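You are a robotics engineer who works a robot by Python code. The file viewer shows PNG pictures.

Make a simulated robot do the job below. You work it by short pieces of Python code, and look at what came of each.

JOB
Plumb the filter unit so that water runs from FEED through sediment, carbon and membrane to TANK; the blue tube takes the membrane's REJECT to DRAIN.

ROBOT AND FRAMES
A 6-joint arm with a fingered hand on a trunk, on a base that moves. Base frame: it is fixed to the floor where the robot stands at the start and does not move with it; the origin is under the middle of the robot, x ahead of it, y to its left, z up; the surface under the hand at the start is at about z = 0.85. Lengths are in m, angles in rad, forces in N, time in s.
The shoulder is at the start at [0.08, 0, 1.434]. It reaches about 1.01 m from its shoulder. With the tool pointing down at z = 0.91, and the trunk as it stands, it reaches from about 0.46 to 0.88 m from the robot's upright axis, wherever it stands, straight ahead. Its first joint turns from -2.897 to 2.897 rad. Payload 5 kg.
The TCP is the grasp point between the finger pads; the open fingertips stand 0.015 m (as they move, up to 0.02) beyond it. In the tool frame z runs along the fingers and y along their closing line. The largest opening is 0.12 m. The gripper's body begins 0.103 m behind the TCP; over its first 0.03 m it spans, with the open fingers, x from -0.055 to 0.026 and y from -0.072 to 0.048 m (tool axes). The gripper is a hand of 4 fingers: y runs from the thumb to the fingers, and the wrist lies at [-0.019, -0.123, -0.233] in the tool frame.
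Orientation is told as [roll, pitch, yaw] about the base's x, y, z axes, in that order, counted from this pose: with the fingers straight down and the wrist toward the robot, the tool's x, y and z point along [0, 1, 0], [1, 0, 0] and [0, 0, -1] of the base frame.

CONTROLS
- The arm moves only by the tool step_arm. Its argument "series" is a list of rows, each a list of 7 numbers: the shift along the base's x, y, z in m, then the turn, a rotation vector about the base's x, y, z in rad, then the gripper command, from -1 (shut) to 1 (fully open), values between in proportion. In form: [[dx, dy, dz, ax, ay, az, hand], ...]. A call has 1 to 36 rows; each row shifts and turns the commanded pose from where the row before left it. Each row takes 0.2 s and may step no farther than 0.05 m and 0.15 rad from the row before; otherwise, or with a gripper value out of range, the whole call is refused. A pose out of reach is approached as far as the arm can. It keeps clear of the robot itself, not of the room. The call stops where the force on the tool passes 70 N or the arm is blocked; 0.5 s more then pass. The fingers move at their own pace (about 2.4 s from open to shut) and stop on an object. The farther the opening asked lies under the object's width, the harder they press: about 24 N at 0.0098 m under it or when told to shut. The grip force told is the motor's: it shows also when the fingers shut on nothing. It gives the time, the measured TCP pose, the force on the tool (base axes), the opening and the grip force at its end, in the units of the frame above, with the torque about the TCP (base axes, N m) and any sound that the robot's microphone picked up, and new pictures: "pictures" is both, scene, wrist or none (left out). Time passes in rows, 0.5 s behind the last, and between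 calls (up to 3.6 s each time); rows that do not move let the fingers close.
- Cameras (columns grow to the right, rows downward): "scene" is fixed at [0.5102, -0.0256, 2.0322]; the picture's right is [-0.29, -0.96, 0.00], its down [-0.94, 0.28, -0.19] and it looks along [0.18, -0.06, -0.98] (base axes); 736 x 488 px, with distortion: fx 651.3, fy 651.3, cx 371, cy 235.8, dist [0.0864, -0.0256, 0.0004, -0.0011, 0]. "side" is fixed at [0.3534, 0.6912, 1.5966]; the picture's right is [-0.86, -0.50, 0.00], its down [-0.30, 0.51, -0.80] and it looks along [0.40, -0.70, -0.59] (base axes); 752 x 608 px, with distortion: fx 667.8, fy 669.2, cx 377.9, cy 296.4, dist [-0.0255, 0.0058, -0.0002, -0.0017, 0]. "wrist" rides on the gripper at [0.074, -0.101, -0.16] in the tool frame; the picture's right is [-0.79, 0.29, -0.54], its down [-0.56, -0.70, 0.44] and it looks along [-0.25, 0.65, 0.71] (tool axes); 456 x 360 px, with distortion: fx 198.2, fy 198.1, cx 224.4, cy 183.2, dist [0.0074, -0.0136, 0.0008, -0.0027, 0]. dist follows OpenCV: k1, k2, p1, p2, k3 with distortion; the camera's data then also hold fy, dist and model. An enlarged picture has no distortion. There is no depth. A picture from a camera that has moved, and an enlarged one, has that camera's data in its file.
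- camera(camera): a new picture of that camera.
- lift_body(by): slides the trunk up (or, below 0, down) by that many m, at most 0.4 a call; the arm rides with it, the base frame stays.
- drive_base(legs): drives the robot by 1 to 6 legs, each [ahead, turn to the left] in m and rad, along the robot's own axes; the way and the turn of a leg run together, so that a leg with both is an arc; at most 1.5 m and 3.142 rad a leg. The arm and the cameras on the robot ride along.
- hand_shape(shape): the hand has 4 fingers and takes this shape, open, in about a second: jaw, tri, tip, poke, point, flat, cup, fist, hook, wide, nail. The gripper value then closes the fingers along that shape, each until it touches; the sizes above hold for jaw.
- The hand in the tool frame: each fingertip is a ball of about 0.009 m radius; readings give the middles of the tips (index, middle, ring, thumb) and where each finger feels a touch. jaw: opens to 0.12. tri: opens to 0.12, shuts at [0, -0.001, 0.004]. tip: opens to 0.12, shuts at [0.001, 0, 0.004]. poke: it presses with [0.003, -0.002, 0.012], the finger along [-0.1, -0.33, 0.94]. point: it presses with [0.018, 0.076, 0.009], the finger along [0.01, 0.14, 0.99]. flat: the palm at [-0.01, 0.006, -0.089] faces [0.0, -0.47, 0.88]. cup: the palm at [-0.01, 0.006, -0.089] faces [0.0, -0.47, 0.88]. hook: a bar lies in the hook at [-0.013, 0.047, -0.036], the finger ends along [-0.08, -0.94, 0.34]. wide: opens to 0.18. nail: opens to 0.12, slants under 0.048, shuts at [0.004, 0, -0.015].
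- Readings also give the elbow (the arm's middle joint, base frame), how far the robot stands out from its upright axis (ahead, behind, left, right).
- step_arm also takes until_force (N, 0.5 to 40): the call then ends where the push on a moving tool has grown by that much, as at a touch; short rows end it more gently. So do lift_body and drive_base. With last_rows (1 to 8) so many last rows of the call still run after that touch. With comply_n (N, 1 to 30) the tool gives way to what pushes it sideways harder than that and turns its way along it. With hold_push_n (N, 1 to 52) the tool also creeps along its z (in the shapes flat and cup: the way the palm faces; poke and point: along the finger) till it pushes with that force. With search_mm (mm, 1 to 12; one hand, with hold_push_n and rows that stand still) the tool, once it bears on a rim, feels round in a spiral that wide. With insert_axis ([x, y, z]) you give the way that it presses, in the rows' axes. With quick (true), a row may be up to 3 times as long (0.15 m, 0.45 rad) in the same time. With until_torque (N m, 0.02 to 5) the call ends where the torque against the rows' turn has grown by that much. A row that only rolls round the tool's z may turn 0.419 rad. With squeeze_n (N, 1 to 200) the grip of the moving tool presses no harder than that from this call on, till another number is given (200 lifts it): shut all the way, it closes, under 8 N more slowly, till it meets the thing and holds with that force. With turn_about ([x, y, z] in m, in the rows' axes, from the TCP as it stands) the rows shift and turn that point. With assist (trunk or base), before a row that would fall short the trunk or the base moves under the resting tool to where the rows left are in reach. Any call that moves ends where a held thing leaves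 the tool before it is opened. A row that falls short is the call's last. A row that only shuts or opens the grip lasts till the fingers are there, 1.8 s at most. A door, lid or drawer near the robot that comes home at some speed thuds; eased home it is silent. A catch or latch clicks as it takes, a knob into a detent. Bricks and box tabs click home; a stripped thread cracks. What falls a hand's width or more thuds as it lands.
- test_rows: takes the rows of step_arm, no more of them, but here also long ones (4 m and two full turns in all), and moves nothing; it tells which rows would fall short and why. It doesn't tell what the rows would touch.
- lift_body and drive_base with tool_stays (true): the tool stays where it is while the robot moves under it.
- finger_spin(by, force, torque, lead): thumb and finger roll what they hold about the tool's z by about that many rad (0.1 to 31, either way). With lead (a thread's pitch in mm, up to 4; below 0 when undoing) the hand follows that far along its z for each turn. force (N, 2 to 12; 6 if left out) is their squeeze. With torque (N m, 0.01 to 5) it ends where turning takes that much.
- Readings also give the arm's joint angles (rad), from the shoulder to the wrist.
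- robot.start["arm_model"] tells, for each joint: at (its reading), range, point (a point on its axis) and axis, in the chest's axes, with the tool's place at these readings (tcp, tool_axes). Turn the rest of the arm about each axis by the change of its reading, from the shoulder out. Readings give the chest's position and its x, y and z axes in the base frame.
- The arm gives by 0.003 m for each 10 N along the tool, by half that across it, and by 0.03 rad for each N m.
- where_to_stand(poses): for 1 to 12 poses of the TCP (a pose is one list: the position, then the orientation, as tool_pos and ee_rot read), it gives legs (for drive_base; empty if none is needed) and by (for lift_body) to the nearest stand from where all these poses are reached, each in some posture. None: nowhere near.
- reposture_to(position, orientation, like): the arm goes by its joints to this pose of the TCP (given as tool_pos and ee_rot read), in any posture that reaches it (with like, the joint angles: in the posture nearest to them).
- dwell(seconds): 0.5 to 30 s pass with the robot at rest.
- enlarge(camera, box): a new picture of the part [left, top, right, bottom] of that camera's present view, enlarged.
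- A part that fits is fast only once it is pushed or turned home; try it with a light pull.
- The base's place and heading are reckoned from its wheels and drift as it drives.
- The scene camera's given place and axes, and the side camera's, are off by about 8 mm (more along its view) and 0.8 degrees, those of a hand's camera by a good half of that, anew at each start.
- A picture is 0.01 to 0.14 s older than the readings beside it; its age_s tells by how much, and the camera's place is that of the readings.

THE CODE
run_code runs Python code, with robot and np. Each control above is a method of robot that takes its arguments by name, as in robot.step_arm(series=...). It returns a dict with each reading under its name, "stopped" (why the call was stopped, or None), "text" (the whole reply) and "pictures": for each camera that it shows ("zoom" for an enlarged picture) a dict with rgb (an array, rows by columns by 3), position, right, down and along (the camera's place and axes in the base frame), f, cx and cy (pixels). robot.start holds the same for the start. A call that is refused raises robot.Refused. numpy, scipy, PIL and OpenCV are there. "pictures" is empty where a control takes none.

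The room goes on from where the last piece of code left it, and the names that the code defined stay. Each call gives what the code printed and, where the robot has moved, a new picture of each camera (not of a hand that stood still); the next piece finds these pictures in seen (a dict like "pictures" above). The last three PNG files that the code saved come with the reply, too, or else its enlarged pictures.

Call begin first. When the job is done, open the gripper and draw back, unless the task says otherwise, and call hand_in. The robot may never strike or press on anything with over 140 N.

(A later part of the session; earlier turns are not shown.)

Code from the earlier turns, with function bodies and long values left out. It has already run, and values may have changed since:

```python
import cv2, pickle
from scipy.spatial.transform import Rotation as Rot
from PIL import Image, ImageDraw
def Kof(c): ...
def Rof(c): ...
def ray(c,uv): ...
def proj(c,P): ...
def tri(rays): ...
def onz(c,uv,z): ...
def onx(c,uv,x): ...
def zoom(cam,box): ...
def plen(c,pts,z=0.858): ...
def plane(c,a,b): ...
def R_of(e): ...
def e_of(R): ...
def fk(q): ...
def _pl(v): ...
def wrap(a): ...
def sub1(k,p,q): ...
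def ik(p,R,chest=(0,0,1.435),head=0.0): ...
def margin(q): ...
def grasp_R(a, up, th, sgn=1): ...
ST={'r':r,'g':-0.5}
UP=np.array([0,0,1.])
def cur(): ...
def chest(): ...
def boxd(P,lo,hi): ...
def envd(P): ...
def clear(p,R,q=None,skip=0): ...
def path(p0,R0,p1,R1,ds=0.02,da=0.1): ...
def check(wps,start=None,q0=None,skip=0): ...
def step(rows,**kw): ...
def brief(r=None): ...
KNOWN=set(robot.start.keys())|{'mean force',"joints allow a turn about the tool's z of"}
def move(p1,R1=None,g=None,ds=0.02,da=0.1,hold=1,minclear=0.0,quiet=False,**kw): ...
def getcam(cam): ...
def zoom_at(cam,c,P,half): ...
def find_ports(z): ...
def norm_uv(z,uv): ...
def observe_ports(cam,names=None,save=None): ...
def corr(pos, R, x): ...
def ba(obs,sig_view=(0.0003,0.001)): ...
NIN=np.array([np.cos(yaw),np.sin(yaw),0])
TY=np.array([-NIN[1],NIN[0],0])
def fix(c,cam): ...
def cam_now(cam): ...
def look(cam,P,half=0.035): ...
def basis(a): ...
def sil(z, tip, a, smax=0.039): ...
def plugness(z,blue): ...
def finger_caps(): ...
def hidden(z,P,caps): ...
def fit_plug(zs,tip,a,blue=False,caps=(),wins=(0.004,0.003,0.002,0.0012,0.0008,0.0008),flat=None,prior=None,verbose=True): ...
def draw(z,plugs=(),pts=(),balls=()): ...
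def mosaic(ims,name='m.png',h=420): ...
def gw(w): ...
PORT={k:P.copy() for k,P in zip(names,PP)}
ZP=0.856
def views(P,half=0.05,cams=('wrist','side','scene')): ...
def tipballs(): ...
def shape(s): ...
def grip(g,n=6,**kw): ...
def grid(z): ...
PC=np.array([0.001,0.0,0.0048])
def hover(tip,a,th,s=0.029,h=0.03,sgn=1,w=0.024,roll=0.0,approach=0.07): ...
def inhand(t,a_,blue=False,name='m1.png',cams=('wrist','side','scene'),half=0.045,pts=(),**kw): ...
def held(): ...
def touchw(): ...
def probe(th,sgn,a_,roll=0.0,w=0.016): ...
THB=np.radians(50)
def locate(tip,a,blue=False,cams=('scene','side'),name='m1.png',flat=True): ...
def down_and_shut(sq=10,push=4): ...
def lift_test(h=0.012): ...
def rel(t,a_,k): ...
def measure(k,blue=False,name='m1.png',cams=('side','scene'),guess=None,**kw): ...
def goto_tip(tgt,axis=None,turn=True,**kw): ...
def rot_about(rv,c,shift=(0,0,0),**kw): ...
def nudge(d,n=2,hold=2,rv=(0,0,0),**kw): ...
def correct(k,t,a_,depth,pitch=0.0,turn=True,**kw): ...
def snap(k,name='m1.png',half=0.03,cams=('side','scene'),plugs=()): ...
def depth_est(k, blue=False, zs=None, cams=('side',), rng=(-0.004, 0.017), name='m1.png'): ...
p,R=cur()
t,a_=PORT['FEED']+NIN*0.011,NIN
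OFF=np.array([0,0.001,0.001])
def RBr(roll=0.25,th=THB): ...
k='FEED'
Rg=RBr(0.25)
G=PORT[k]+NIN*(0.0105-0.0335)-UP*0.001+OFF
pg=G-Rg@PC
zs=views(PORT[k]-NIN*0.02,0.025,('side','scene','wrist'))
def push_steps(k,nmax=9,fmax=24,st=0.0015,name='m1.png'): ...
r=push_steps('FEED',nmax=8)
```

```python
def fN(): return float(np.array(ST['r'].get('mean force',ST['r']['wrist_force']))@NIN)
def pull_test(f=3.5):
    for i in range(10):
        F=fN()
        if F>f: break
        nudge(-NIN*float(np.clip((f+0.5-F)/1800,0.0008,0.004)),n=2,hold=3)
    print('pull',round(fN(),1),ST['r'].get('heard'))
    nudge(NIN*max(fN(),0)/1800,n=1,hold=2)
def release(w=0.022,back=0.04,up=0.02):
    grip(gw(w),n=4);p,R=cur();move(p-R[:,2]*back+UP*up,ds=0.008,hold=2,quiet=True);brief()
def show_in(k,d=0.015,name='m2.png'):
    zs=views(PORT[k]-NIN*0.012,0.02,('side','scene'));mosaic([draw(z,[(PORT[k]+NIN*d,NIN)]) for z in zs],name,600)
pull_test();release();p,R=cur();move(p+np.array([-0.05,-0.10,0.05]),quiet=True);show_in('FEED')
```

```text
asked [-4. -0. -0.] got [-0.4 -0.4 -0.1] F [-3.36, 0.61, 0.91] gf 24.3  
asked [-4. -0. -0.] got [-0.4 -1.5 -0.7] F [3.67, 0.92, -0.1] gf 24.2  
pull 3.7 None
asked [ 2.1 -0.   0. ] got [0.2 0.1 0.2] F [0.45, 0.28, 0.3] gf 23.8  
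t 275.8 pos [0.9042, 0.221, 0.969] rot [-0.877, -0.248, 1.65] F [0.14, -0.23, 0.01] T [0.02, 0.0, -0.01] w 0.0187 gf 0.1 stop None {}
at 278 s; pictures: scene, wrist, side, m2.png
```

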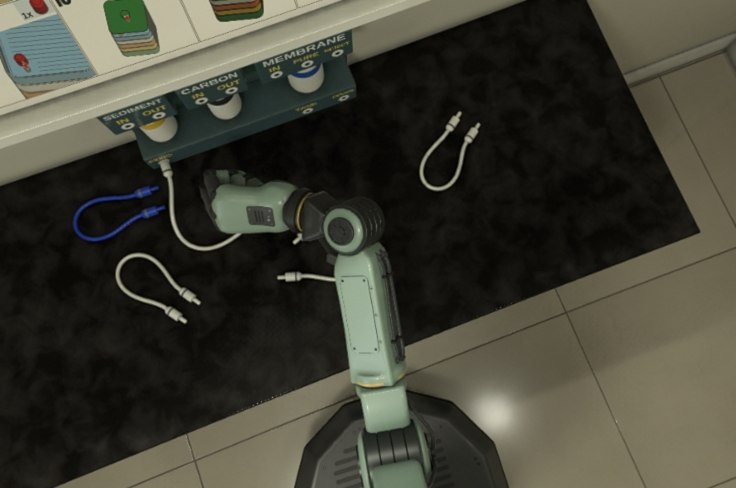

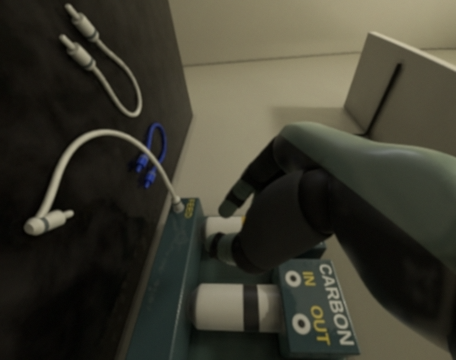

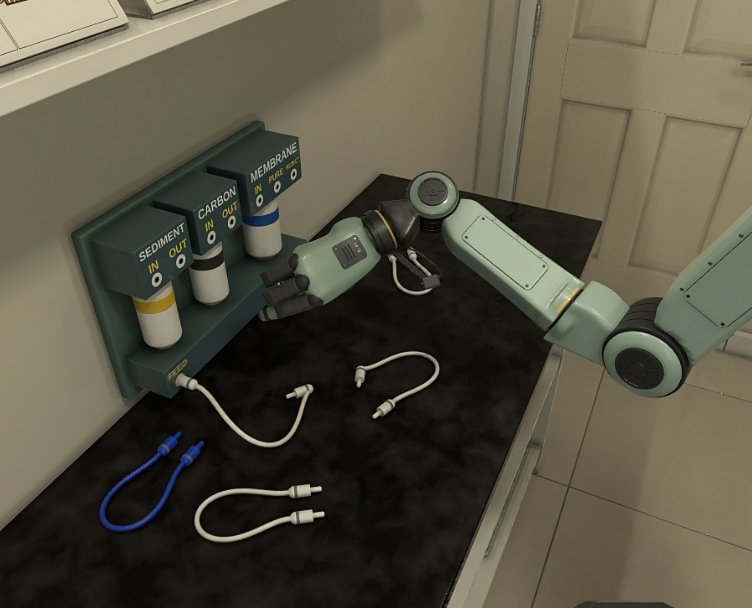

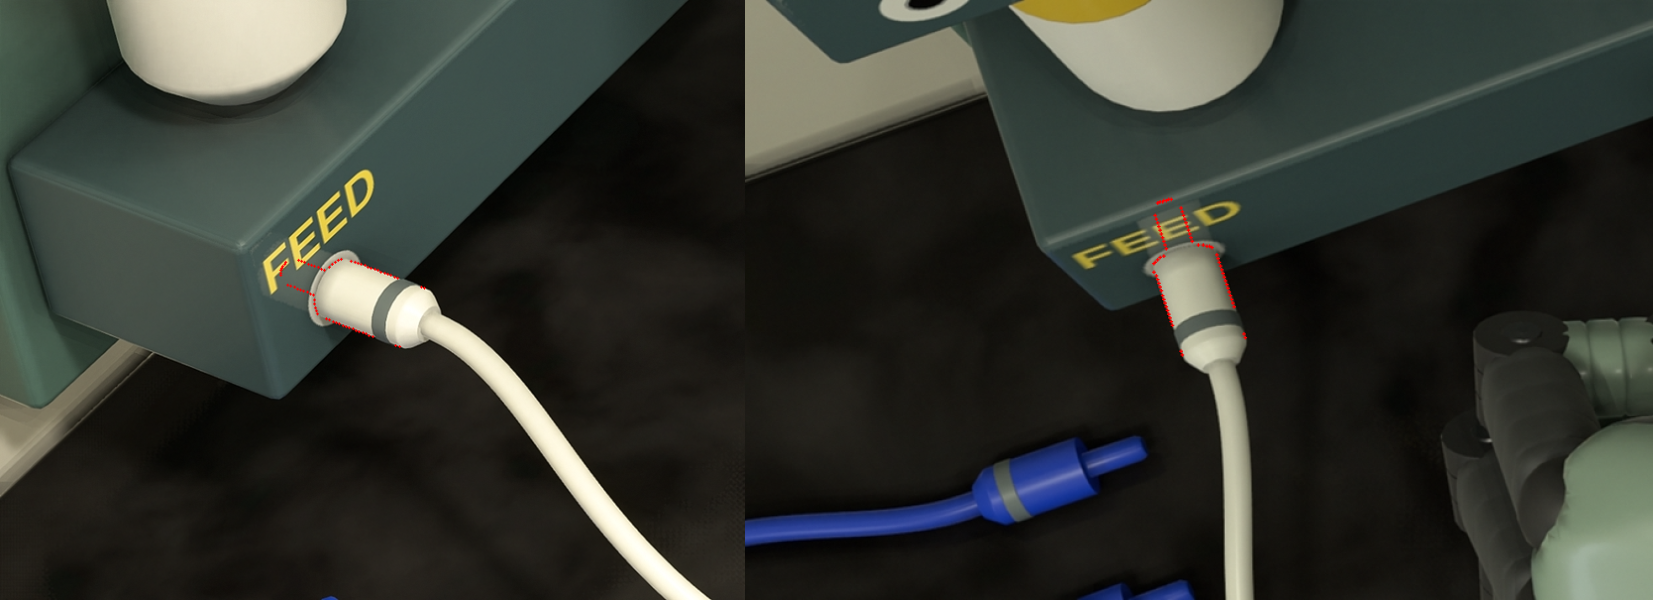

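```python
move((0.82,-0.12,1.04),ds=0.02,quiet=True)
Dc=cam_now('side')
t=onz(Dc,(287,396),ZP);b=onz(Dc,(311,387),ZP);a=(t-b)/np.linalg.norm(t-b)
tip,a=locate(t,a)
def dirv(deg): return np.array([np.cos(np.radians(deg)),np.sin(np.radians(deg)),0])
R1=grasp_R(a,UP,0,1);p1=tip-a*0.029-R1@PC;R2=grasp_R(dirv(-5),UP,0,1);p2=np.array([0.865,0.12,0.875])
print(check([((0.80,-0.05,1.0),grasp_R(dirv(-90),UP,0,-1)),(p1+UP*0.07,R1),(p1+UP*0.015,R1),(p2,R2)],skip=2))
```

```text
fit n [71, 71] med mm 0.05 inl 0.99
plug [0.8449 0.1299 0.856 ] [0.5281 0.8492 0.0001] dir 58.1
{'ok': False, 'why': 'reach', 'p': array([0.865, 0.12 , 0.875])}
at 281 s; pictures: scene, wrist, side, m1.png
```

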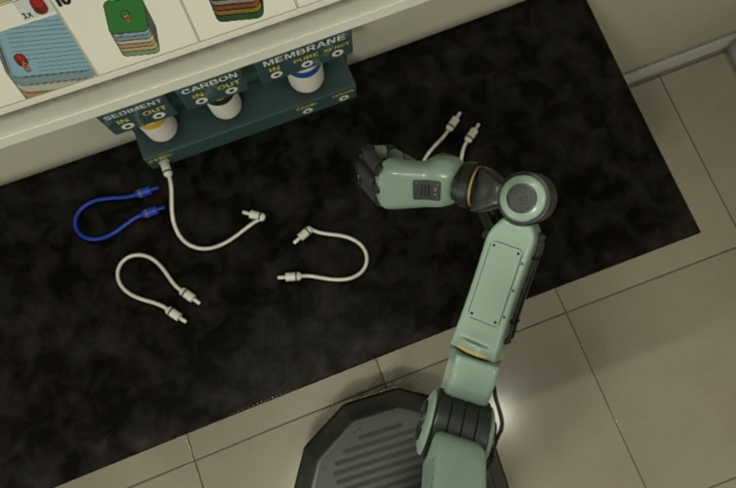

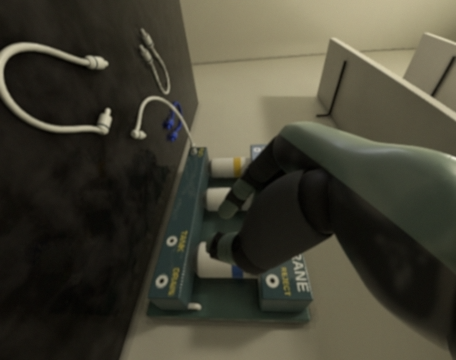

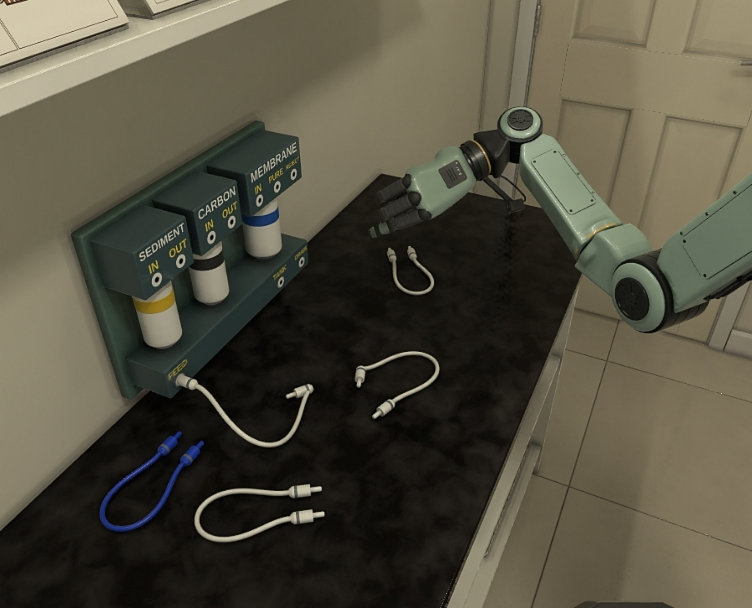

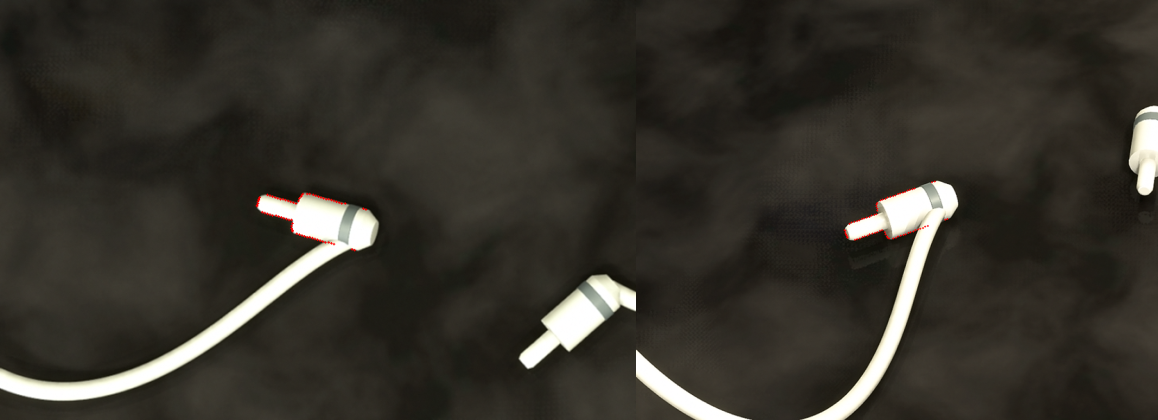

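```python
r=robot.lift_body(by=-0.07,tool_stays=True);ST['r']=r;brief();print(r['chest position'],r['elbow'])
R1=grasp_R(a,UP,0,1);p1=tip-a*0.007-R1@PC
tip2=np.array([0.875,0.105,ZP]);a2=dirv(0);R2=grasp_R(a2,UP,0,1);p2=tip2-a2*0.007-R2@PC
wps=[((0.80,-0.02,1.0),grasp_R(dirv(-90),UP,0.3,-1)),(p1+UP*0.06,R1),(p1+UP*0.012,R1),(p2+UP*0.012,R2)]
print(check(wps,skip=2))
for P_,R_ in wps[:2]: move(P_,R_,g=gw(0.016),quiet=True)
move(p1+UP*0.018,R1,hold=2)
zs=views(tip,0.04,('side','wrist'));mosaic([draw(z,balls=tipballs()) for z in zs],'m1.png')
```

```text
t 282.4 pos [0.8187, -0.1199, 1.0417] rot [-0.879, -0.248, 1.65] F [-0.2, 0.2, 0.1] T [0.01, -0.01, -0.01] w 0.0186 gf 0.1 stop None {}
[0.1394, 0.0004, 1.3676] [0.4064, -0.1183, 1.0222]
{'ok': True, 'margin': 0.17, 'clear': (-0.0114, 'h16/unit'), 'q': array([-0.34,  0.83,  0.  ,  0.81, -0.63, -1.83,  1.81])}
err mm [1.5 0.7 0.9] deg [-0.23  0.08  0.25] | t 289.7 pos [0.8422, 0.1239, 0.8797] rot [-0.004, -0.001, -0.552] F [0.34, 0.28, -0.18] T [0.0, -0.03, 0.01] w 0.0126 gf 0.1 stop None {}
at 290 s; pictures: scene, wrist, side, m1.png
```

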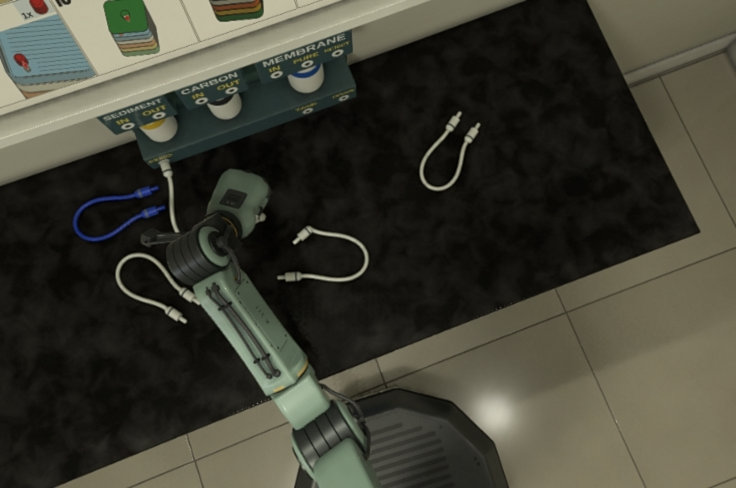

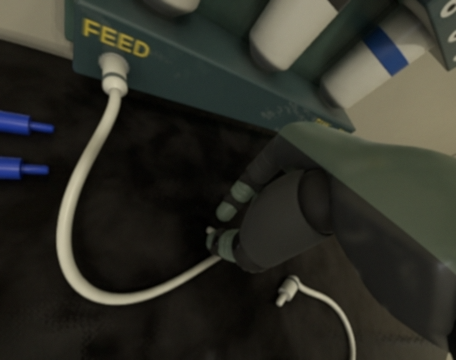

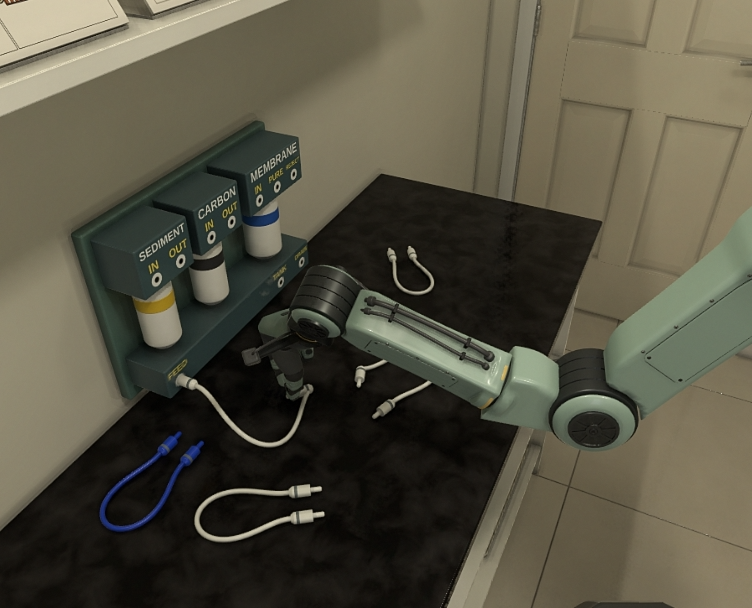

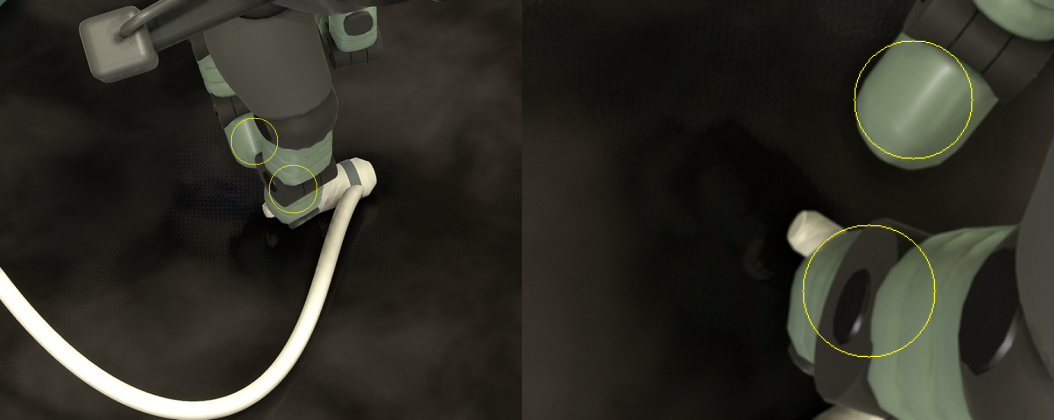

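```python
move(p1+UP*0.009,R1,hold=1,quiet=True)
r=step([[0,0,-0.0012,0,0,0,ST['g']]]*12,until_force=2.5);p,R=cur();print('down: pinch',p+R@PC,touchw(),bool(r['stopped']))
r=step([[0,0,0.0005,0,0,0,ST['g']]]+[[0,0,0,0,0,0,-1]]*5,squeeze_n=5);brief()
tip2=np.array([0.888,0.10,ZP]);a2=dirv(8);R2=grasp_R(a2,UP,0.2,1);p2=tip2-a2*0.007-R2@PC
p,R=cur();move(p+UP*0.004,ds=0.002,hold=0,minclear=-0.01)
move(p2+UP*0.011,R2,ds=0.005,da=0.06,hold=2,minclear=-0.01)
zs=views(tip2,0.05,('side','wrist'));mosaic([draw(z,balls=tipballs()) for z in zs],'m1.png')
```

```text
down: pinch [0.8414 0.1236 0.8605] [[0.8602, 0.1163, 0.8494], None, None, None] True
t 294.2 pos [0.839, 0.124, 0.8665] rot [0.004, 0.001, -0.561] F [0.26, 0.48, 1.55] T [0.03, 0.0, 0.01] w 0.0 gf 3.2 stop None {'touch': [[0.0009, -0.0003, 0.0081], None, None, None]}
err mm [ 1.  -0.8 -0.5] deg [0.06 0.1  0.  ] | t 295.1 pos [0.84, 0.1232, 0.87] rot [0.004, 0.003, -0.561] F [0.8, -0.1, 0.2] T [0.03, 0.0, 0.01] w 0.0 gf 2.7 stop None {}
err mm [-1.5 -0.8 -0.3] deg [ 0.01 -0.06  0.01] | t 298.6 pos [0.8777, 0.098, 0.8712] rot [0.201, 0.0, -1.431] F [0.11, 0.1, 0.03] T [0.0, 0.0, 0.02] w 0.0 gf 4.9 stop None {}
at 300 s; pictures: scene, wrist, side, m1.png
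```

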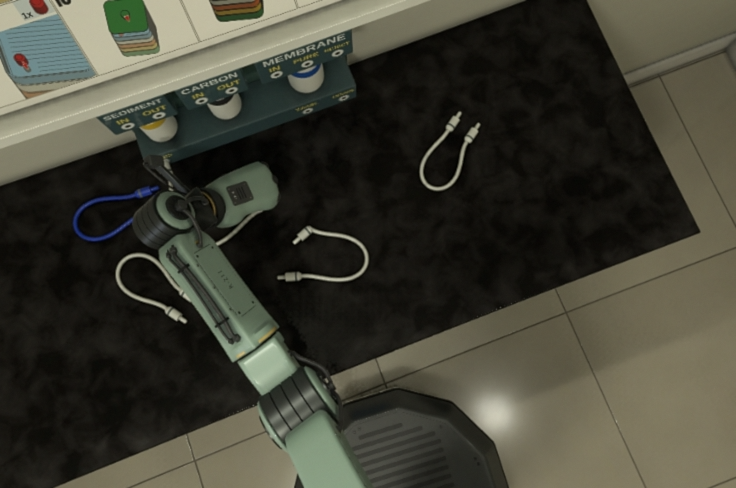

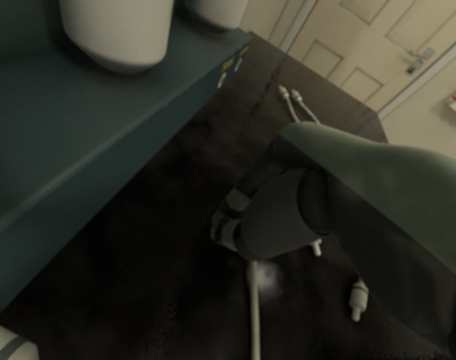

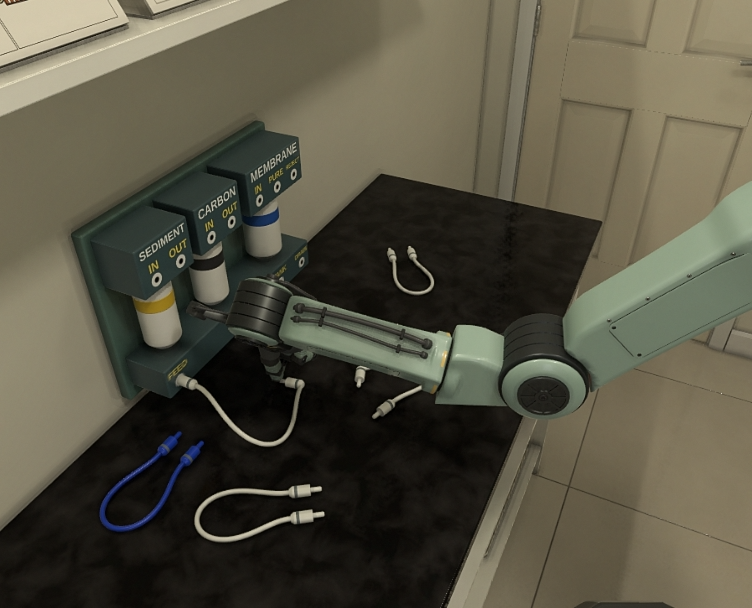

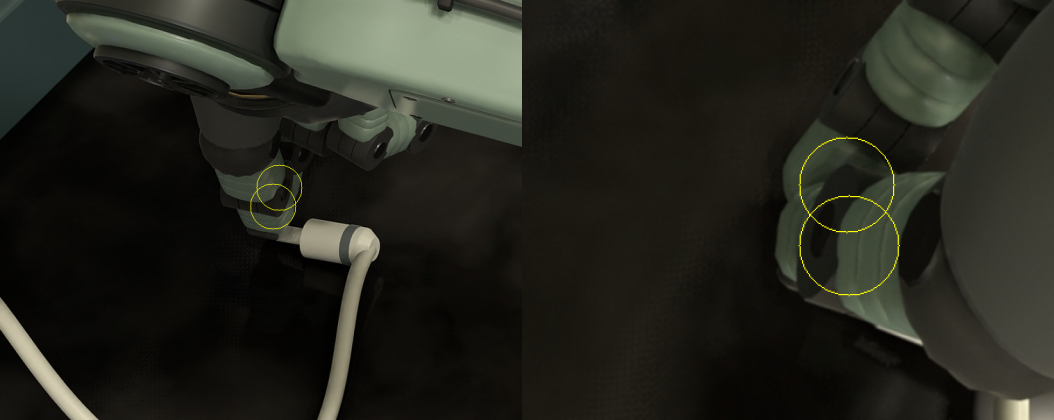

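```python
p,R=cur();move(p+UP*0.04-NIN*0.03,ds=0.01,quiet=True,minclear=-0.01)
THB=np.radians(54)
wps=[((0.78,0.02,0.98),grasp_R(dirv(90),UP,0,1)),((0.80,-0.05,0.98),grasp_R(dirv(-20),UP,0.7,-1))]
print(check(wps))
for P_,R_ in wps: move(P_,R_,g=gw(0.024),quiet=True,ds=0.02,da=0.12)
def guess_side(tpx,bpx,cam='side'):
    c=cam_now(cam);t=onz(c,tpx,ZP);b=onz(c,bpx,ZP);return t,(t-b)/np.linalg.norm(t-b)
tip,a=locate(*guess_side((276,379),(303,384)))
```

```text
{'ok': True, 'margin': 0.19, 'clear': (0.0533, 'h0/counter'), 'q': array([ 0.29,  0.26,  0.  ,  2.  ,  0.6 , -1.53, -1.54])}
fit n [73, 71] med mm 0.05 inl 0.98
plug [0.8779 0.1046 0.8558] [0.9847 0.1743 0.0001] dir 10.0
at 307 s; pictures: scene, wrist, side, m1.png
```

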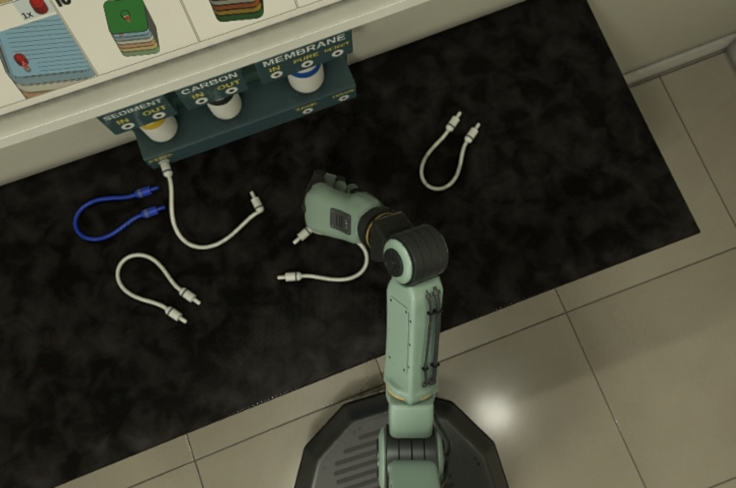

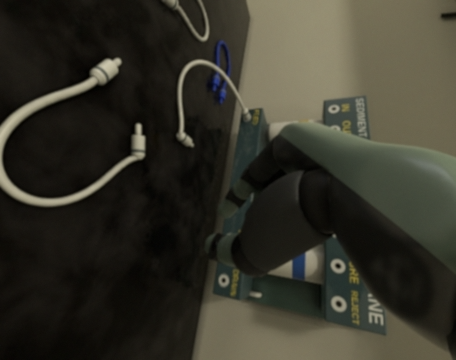

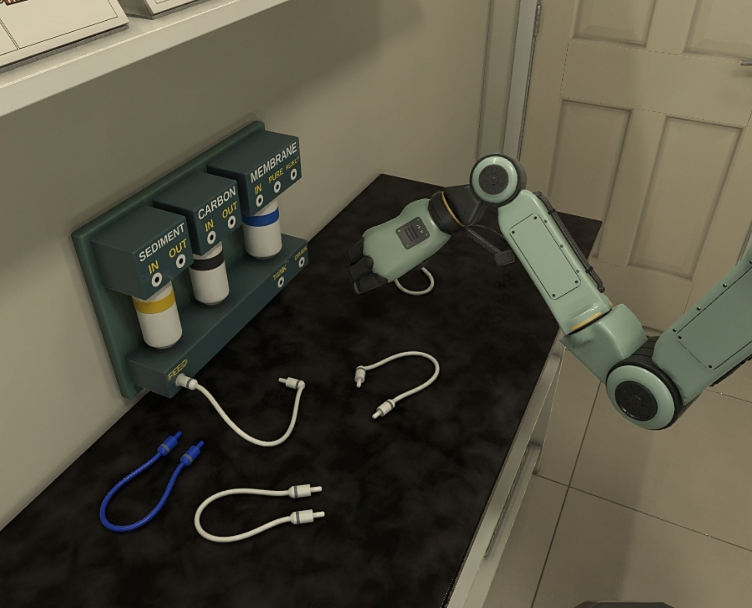

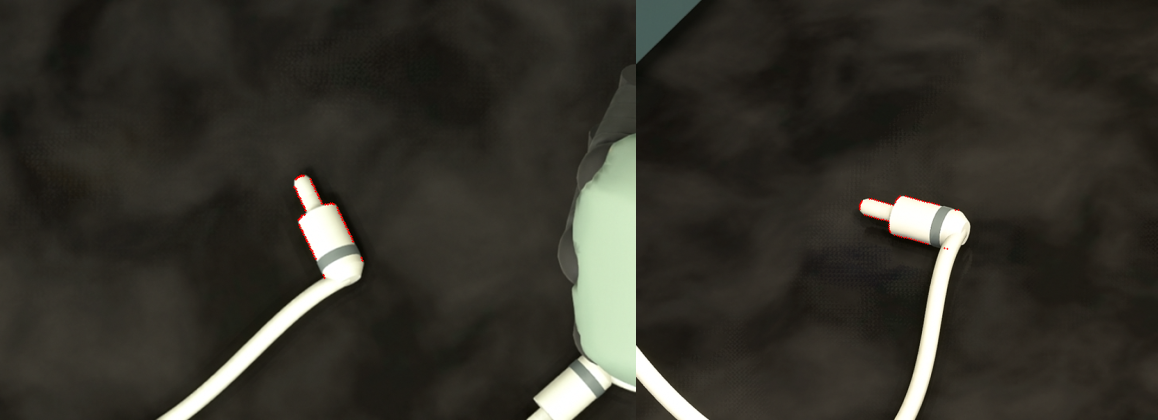

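```python
pg,Rg=hover(tip,a,THB,s=0.030,h=0.010,sgn=-1,w=0.023,roll=0.03,approach=0.05)
down_and_shut(sq=10,push=4);lift_test()
t1,a1=inhand(tip+UP*0.010,a,name='m2.png',cams=('side','scene'))
```

```text
down: pinch [0.8477 0.1    0.8594] [None, None, None, [0.8584, 0.0764, 0.8507]] True
t 314.8 pos [0.8449, 0.1002, 0.8629] rot [-0.939, -0.034, 1.752] F [-0.24, 1.58, 4.36] T [0.12, 0.01, 0.02] w 0.0064 gf 9.9 stop None {'touch': [[0.0034, 0.0104, 0.0101], None, None, [0.0024, -0.0082, 0.0034]]}
pinch [0.8481 0.1009 0.8593] [[0.849, 0.1118, 0.8545], None, None, [0.8477, 0.0925, 0.8587]]
t 316.9 pos [0.8473, 0.0982, 0.8741] rot [-0.939, -0.034, 1.752] F [-0.15, 0.3, -0.06] T [0.01, 0.01, -0.05] w 0.0058 gf 4.0 stop None {'touch': [[0.0015, 0.0058, 0.0071], None, None, [0.0014, -0.0091, 0.004]]}
pinch [0.8505 0.0989 0.8705] [[0.851, 0.105, 0.8689], None, None, [0.8513, 0.0898, 0.8703]]
fit n [33, 41] med mm 0.06 inl 1.0
tip [0.8764 0.1058 0.8649] axis [ 0.9508  0.3099 -0.0001] | tool: s mm 26.7 off mm [ 4.3 -1.7  3.4] tilt 125.9 side 7.7
at 317 s; pictures: scene, wrist, side, m2.png
```

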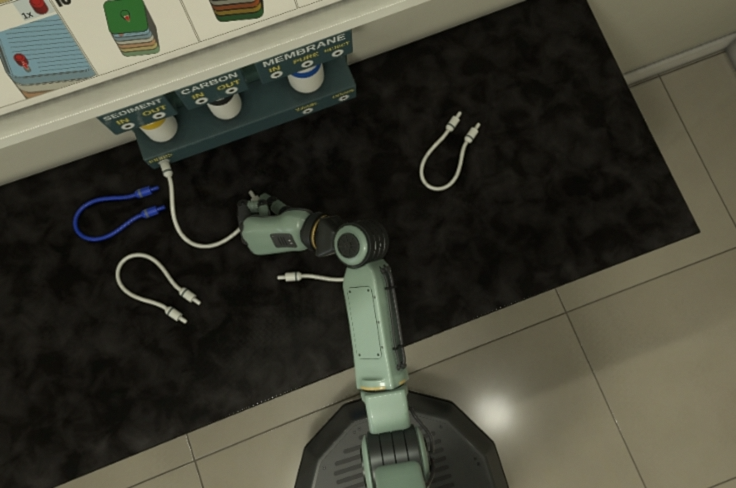

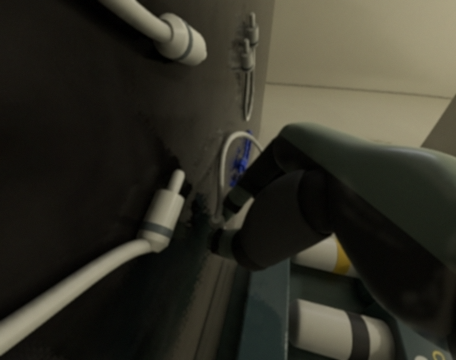

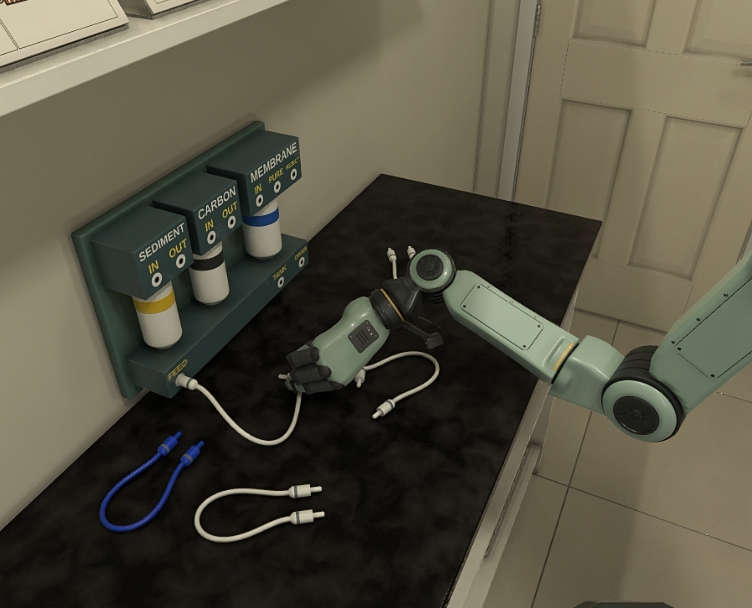

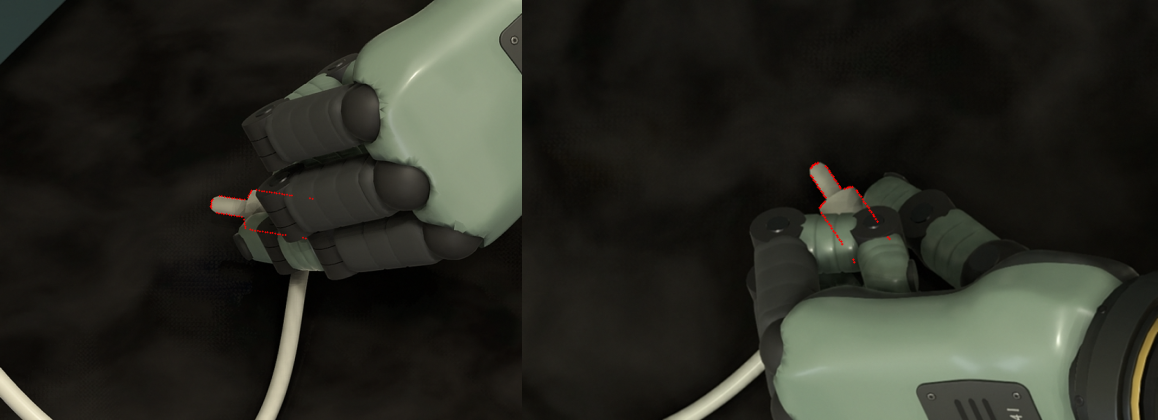

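```python
def pose_for(k,depth,roll=0.25,axis=None):
    c,al=ST['hand'];axis=NIN if axis is None else axis
    R0=RBr(roll,THB);a0=R0@al;v=np.cross(a0,axis);R=Rot.from_rotvec(v/(np.linalg.norm(v)+1e-12)*np.arctan2(np.linalg.norm(v),a0@axis)).as_matrix()@R0
    return PORT[k]+NIN*depth-R@c,R
k='SI';P2,R2=pose_for(k,-0.015,roll=0.2);p,R=cur()
wps=[(p+UP*0.05,R),(P2-NIN*0.03-UP*0.02,R2),(P2,R2)];print(check(wps))
for P_,R_ in wps:
    r=move(P_,R_,ds=0.012,da=0.06,hold=0 if P_ is not P2 else 2,quiet=True)
    if r['stopped']: break
brief();t,a_=measure(k)
```

```text
{'ok': True, 'margin': 0.67, 'clear': (0.0286, 'h1/counter'), 'q': array([-0.16,  0.53,  0.  ,  1.79,  0.59, -1.25, -1.44])}
t 323.7 pos [0.907, 0.2249, 1.106] rot [-0.918, -0.201, 1.512] F [0.36, 0.45, -0.09] T [0.01, -0.02, -0.03] w 0.0058 gf 4.6 stop None {'touch': [[0.0016, 0.0068, 0.0076], None, None, [0.0016, -0.0092, 0.0042]]}
fit n [7, 22] med mm 0.13 inl 0.9
tip [0.9413 0.2266 1.0947] axis [ 0.9963 -0.0029  0.086 ] | tool: s mm 30.3 off mm [ 7.7 -0.8  6.9] tilt 131.6 side 4.1
{'depth': -11.7, 'left': -2.1, 'up': -3.4, 'yaw': -4.8, 'pitch': 4.9}
at 324 s; pictures: scene, wrist, side, m1.png
```

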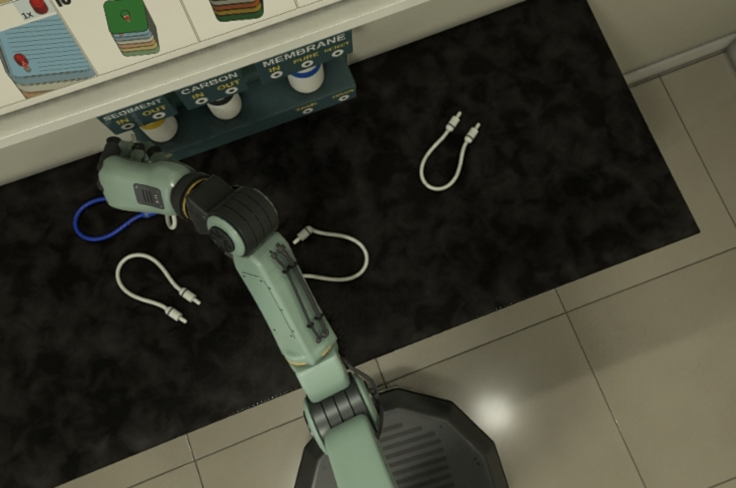

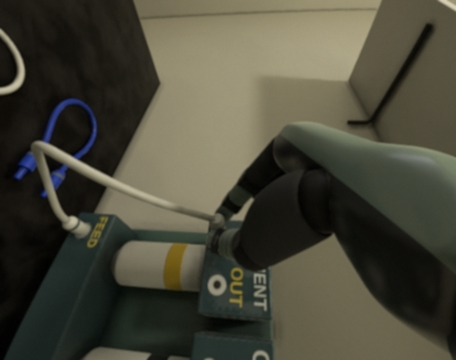

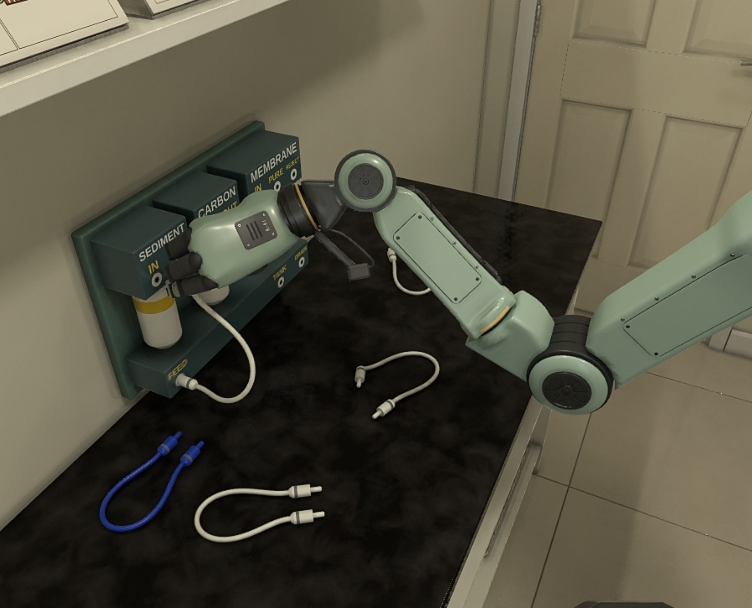

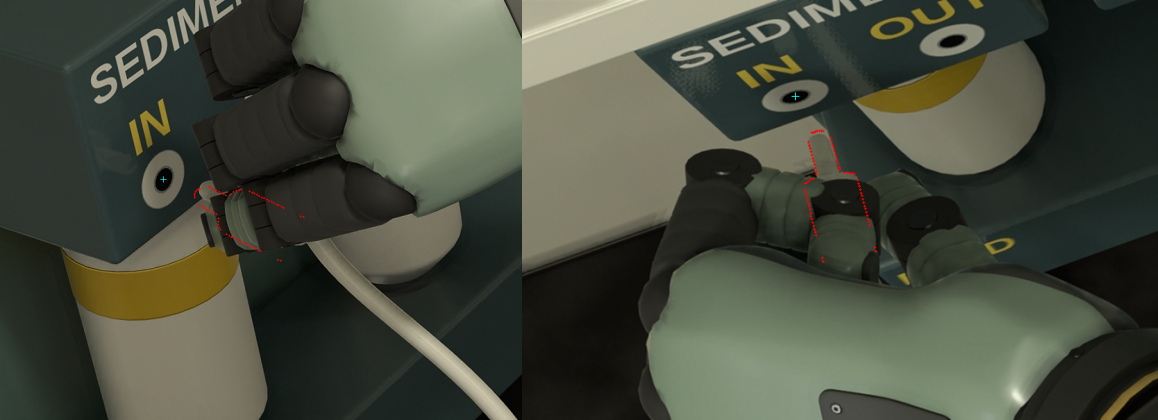

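```python
_views=views
def views(P,half=0.05,cams=('wrist','side','scene')):
    zs=_views(P,half,cams);ST['zs']=zs;return zs
def mpx(i,x,y,h=420):
    zs=ST['zs'];x0=sum(int(z['rgb'].shape[1]*h/z['rgb'].shape[0]) for z in zs[:i]);s=zs[i]['rgb'].shape[0]/h
    return ray(zs[i],((x-x0+0.5)*s-0.5,(y+0.5)*s-0.5))
def sethand(t,a_):
    p,R=cur();ST['hand']=(R.T@(t-p),R.T@a_)
rot_about(NIN*0.2+UP*0.07,t,shift=NIN*0.003,quiet=True)
t,a_=held();zs=views(t-a_*0.01,0.02,('side','scene'));mosaic([draw(z,pts=[PORT[k]]) for z in zs],'m1.png',605);brief()
```

```text
t 325.4 pos [0.9111, 0.2219, 1.1066] rot [-0.895, -0.402, 1.578] F [0.21, -0.07, -0.13] T [0.01, 0.01, 0.0] w 0.0058 gf 4.9 stop None {'touch': [[0.0021, 0.0059, 0.0075], None, None, [0.0023, -0.009, 0.0035]]}
at 325 s; pictures: scene, wrist, side, m1.png
```

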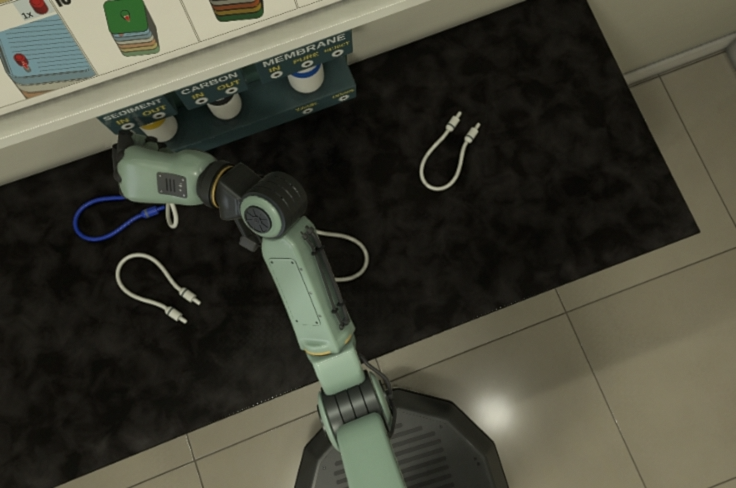

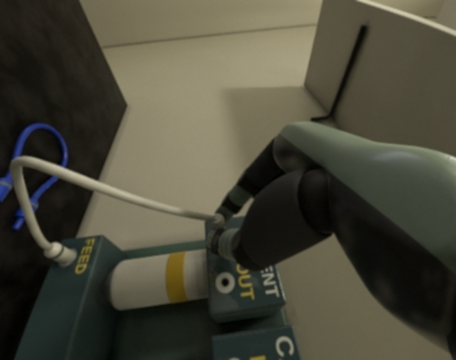

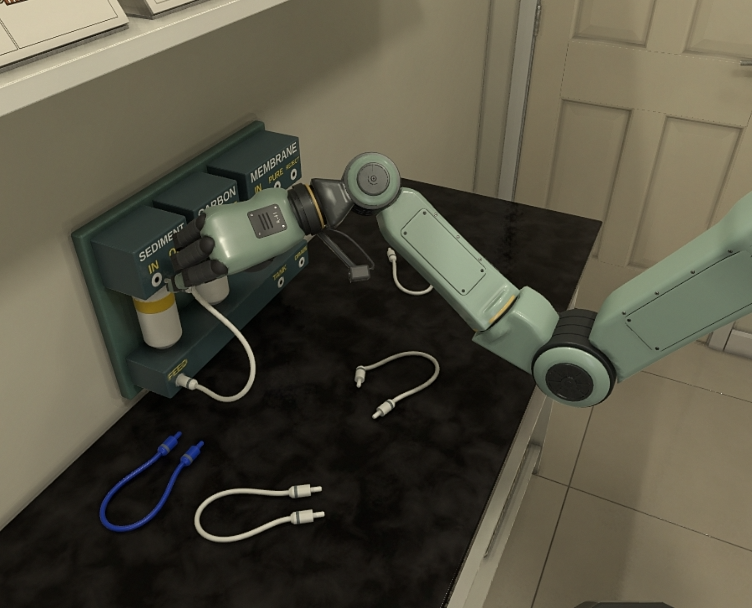

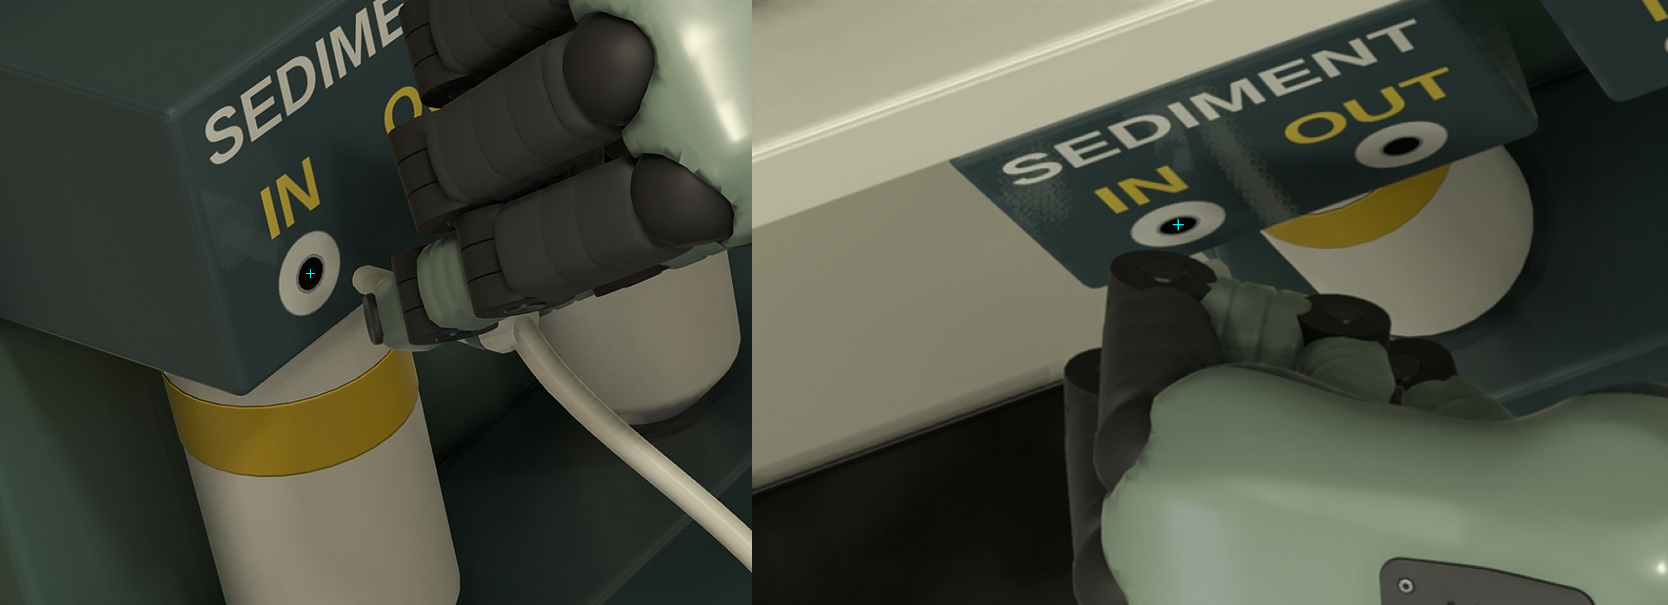

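```python
tp,res=tri([mpx(0,360,275,605),mpx(1,1211,263,605)]);print(tp,res,rel(tp,NIN,k))
o,v=mpx(0,517,332,605)
# back point: 43 mm from the tip on this ray
b_=(tp-o)@v;h2=0.043**2-np.linalg.norm(np.cross(tp-o,v))**2
for sg in(1,-1):
    B=o+v*(b_+sg*np.sqrt(max(h2,0)));a_=(tp-B)/0.043;p,R=cur();print(rel(tp,a_,k),R.T@(tp-a_*0.028-p))
B=o+v*(b_-np.sqrt(max(h2,0)));a_=(tp-B)/np.linalg.norm(tp-B)
zs=views(tp-a_*0.02,0.03,('side','scene','wrist'));mosaic([draw(z,[(tp,a_)],pts=[PORT[k],B]) for z in zs],'m1.png',500)
```

```text
[0.9426 0.2248 1.0982] [np.float64(1.2061532859903002e-05), np.float64(1.206153285985929e-05)] {'depth': np.float64(-10.5), 'left': np.float64(-3.9), 'up': np.float64(0.1), 'yaw': np.float64(-0.0), 'pitch': np.float64(0.0)}
{'depth': np.float64(-10.5), 'left': np.float64(-3.9), 'up': np.float64(0.1), 'yaw': np.float64(64.0), 'pitch': np.float64(43.0)} [-0.0002 -0.0258  0.0305]
{'depth': np.float64(-10.5), 'left': np.float64(-3.9), 'up': np.float64(0.1), 'yaw': np.float64(-1.7), 'pitch': np.float64(1.2)} [ 0.0047 -0.0021  0.0083]
at 325 s; pictures: none, as the robot has not moved
```

```python
def correct(k,t,a_,depth,pitch=0.0,turn=True,roll=0.0,yaw=0.0,**kw):
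    tgt=PORT[k]+NIN*depth;axis=NIN*np.cos(pitch)+UP*np.sin(pitch)+TY*yaw;axis/=np.linalg.norm(axis);v=np.cross(a_,axis) if turn else np.zeros(3)
    p,R=cur();dRo=Rot.from_rotvec(NIN*roll)*Rot.from_rotvec(v);dR=dRo.as_matrix();v=dRo.as_rotvec();d=(tgt-t)+(dR@(p-t)-(p-t))
    n=max(2,int(np.ceil(max(np.linalg.norm(d)/0.004,np.linalg.norm(v)/0.03))))
    nudge(d,n=n,rv=v,**kw);return tgt,(axis if turn else a_)
def measure(k,blue=False,name='m1.png',cams=('side','scene'),guess=None,prior=(0.003,0.05),wins=(0.002,0.0015,0.001,0.0007,0.0007)):
    t,a_=guess or held();zs=views(t-a_*0.012,0.02,cams);t,a_=fit_plug(zs,t,a_,blue=blue,caps=finger_caps(),prior=prior,wins=wins);sethand(t,a_)
    ims=[]
    for z in zs:
        im=draw(z,[(t,a_)],pts=[PORT[k]]);q=proj(z,t-a_*0.008).round().astype(int);H,W=im.shape[:2];hh=130 if z['cam']=='side' else 90
        x0=int(np.clip(q[0]-hh,0,W-2*hh));y0=int(np.clip(q[1]-hh,0,H-2*hh));s=520/(2*hh)
        z['rgb_full']=z['rgb'];zz=dict(z);zz['rgb']=cv2.resize(z['rgb'][y0:y0+2*hh,x0:x0+2*hh],(520,520),interpolation=cv2.INTER_CUBIC)
        zz['rgb']=np.clip(zz['rgb']*1.4,0,255).astype(np.uint8)
        zz['f']=z['f']*s;zz['cx']=(z['cx']-x0+0.5)*s-0.5;zz['cy']=(z['cy']-y0+0.5)*s-0.5;zz.pop('fy',None);ims.append(zz)
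    ST['zs']=ims;mosaic([draw(z,[(t,a_)],pts=[PORT[k]]) for z in ims],name,520)
    print({a:float(b) for a,b in rel(t,a_,k).items()},'gf',ST['r']['gripper_force'],'w',ST['r']['width']);return t,a_
g_=correct(k,tp,a_,-0.004,pitch=np.radians(1.5),roll=-0.1);t,a_=measure(k,guess=g_)
```

```text
asked [ 6.5  3.8 -0.2] got [ 6.   3.4 -0.9] F [0.39, 0.02, -0.53] gf 4.9  
fit n [20, 15] med mm 0.09 inl 0.94
{'depth': -4.0, 'left': 1.8, 'up': -0.7, 'yaw': 21.8, 'pitch': 16.3} gf 4.9 w 0.0058
at 327 s; pictures: scene, wrist, side, m1.png
```

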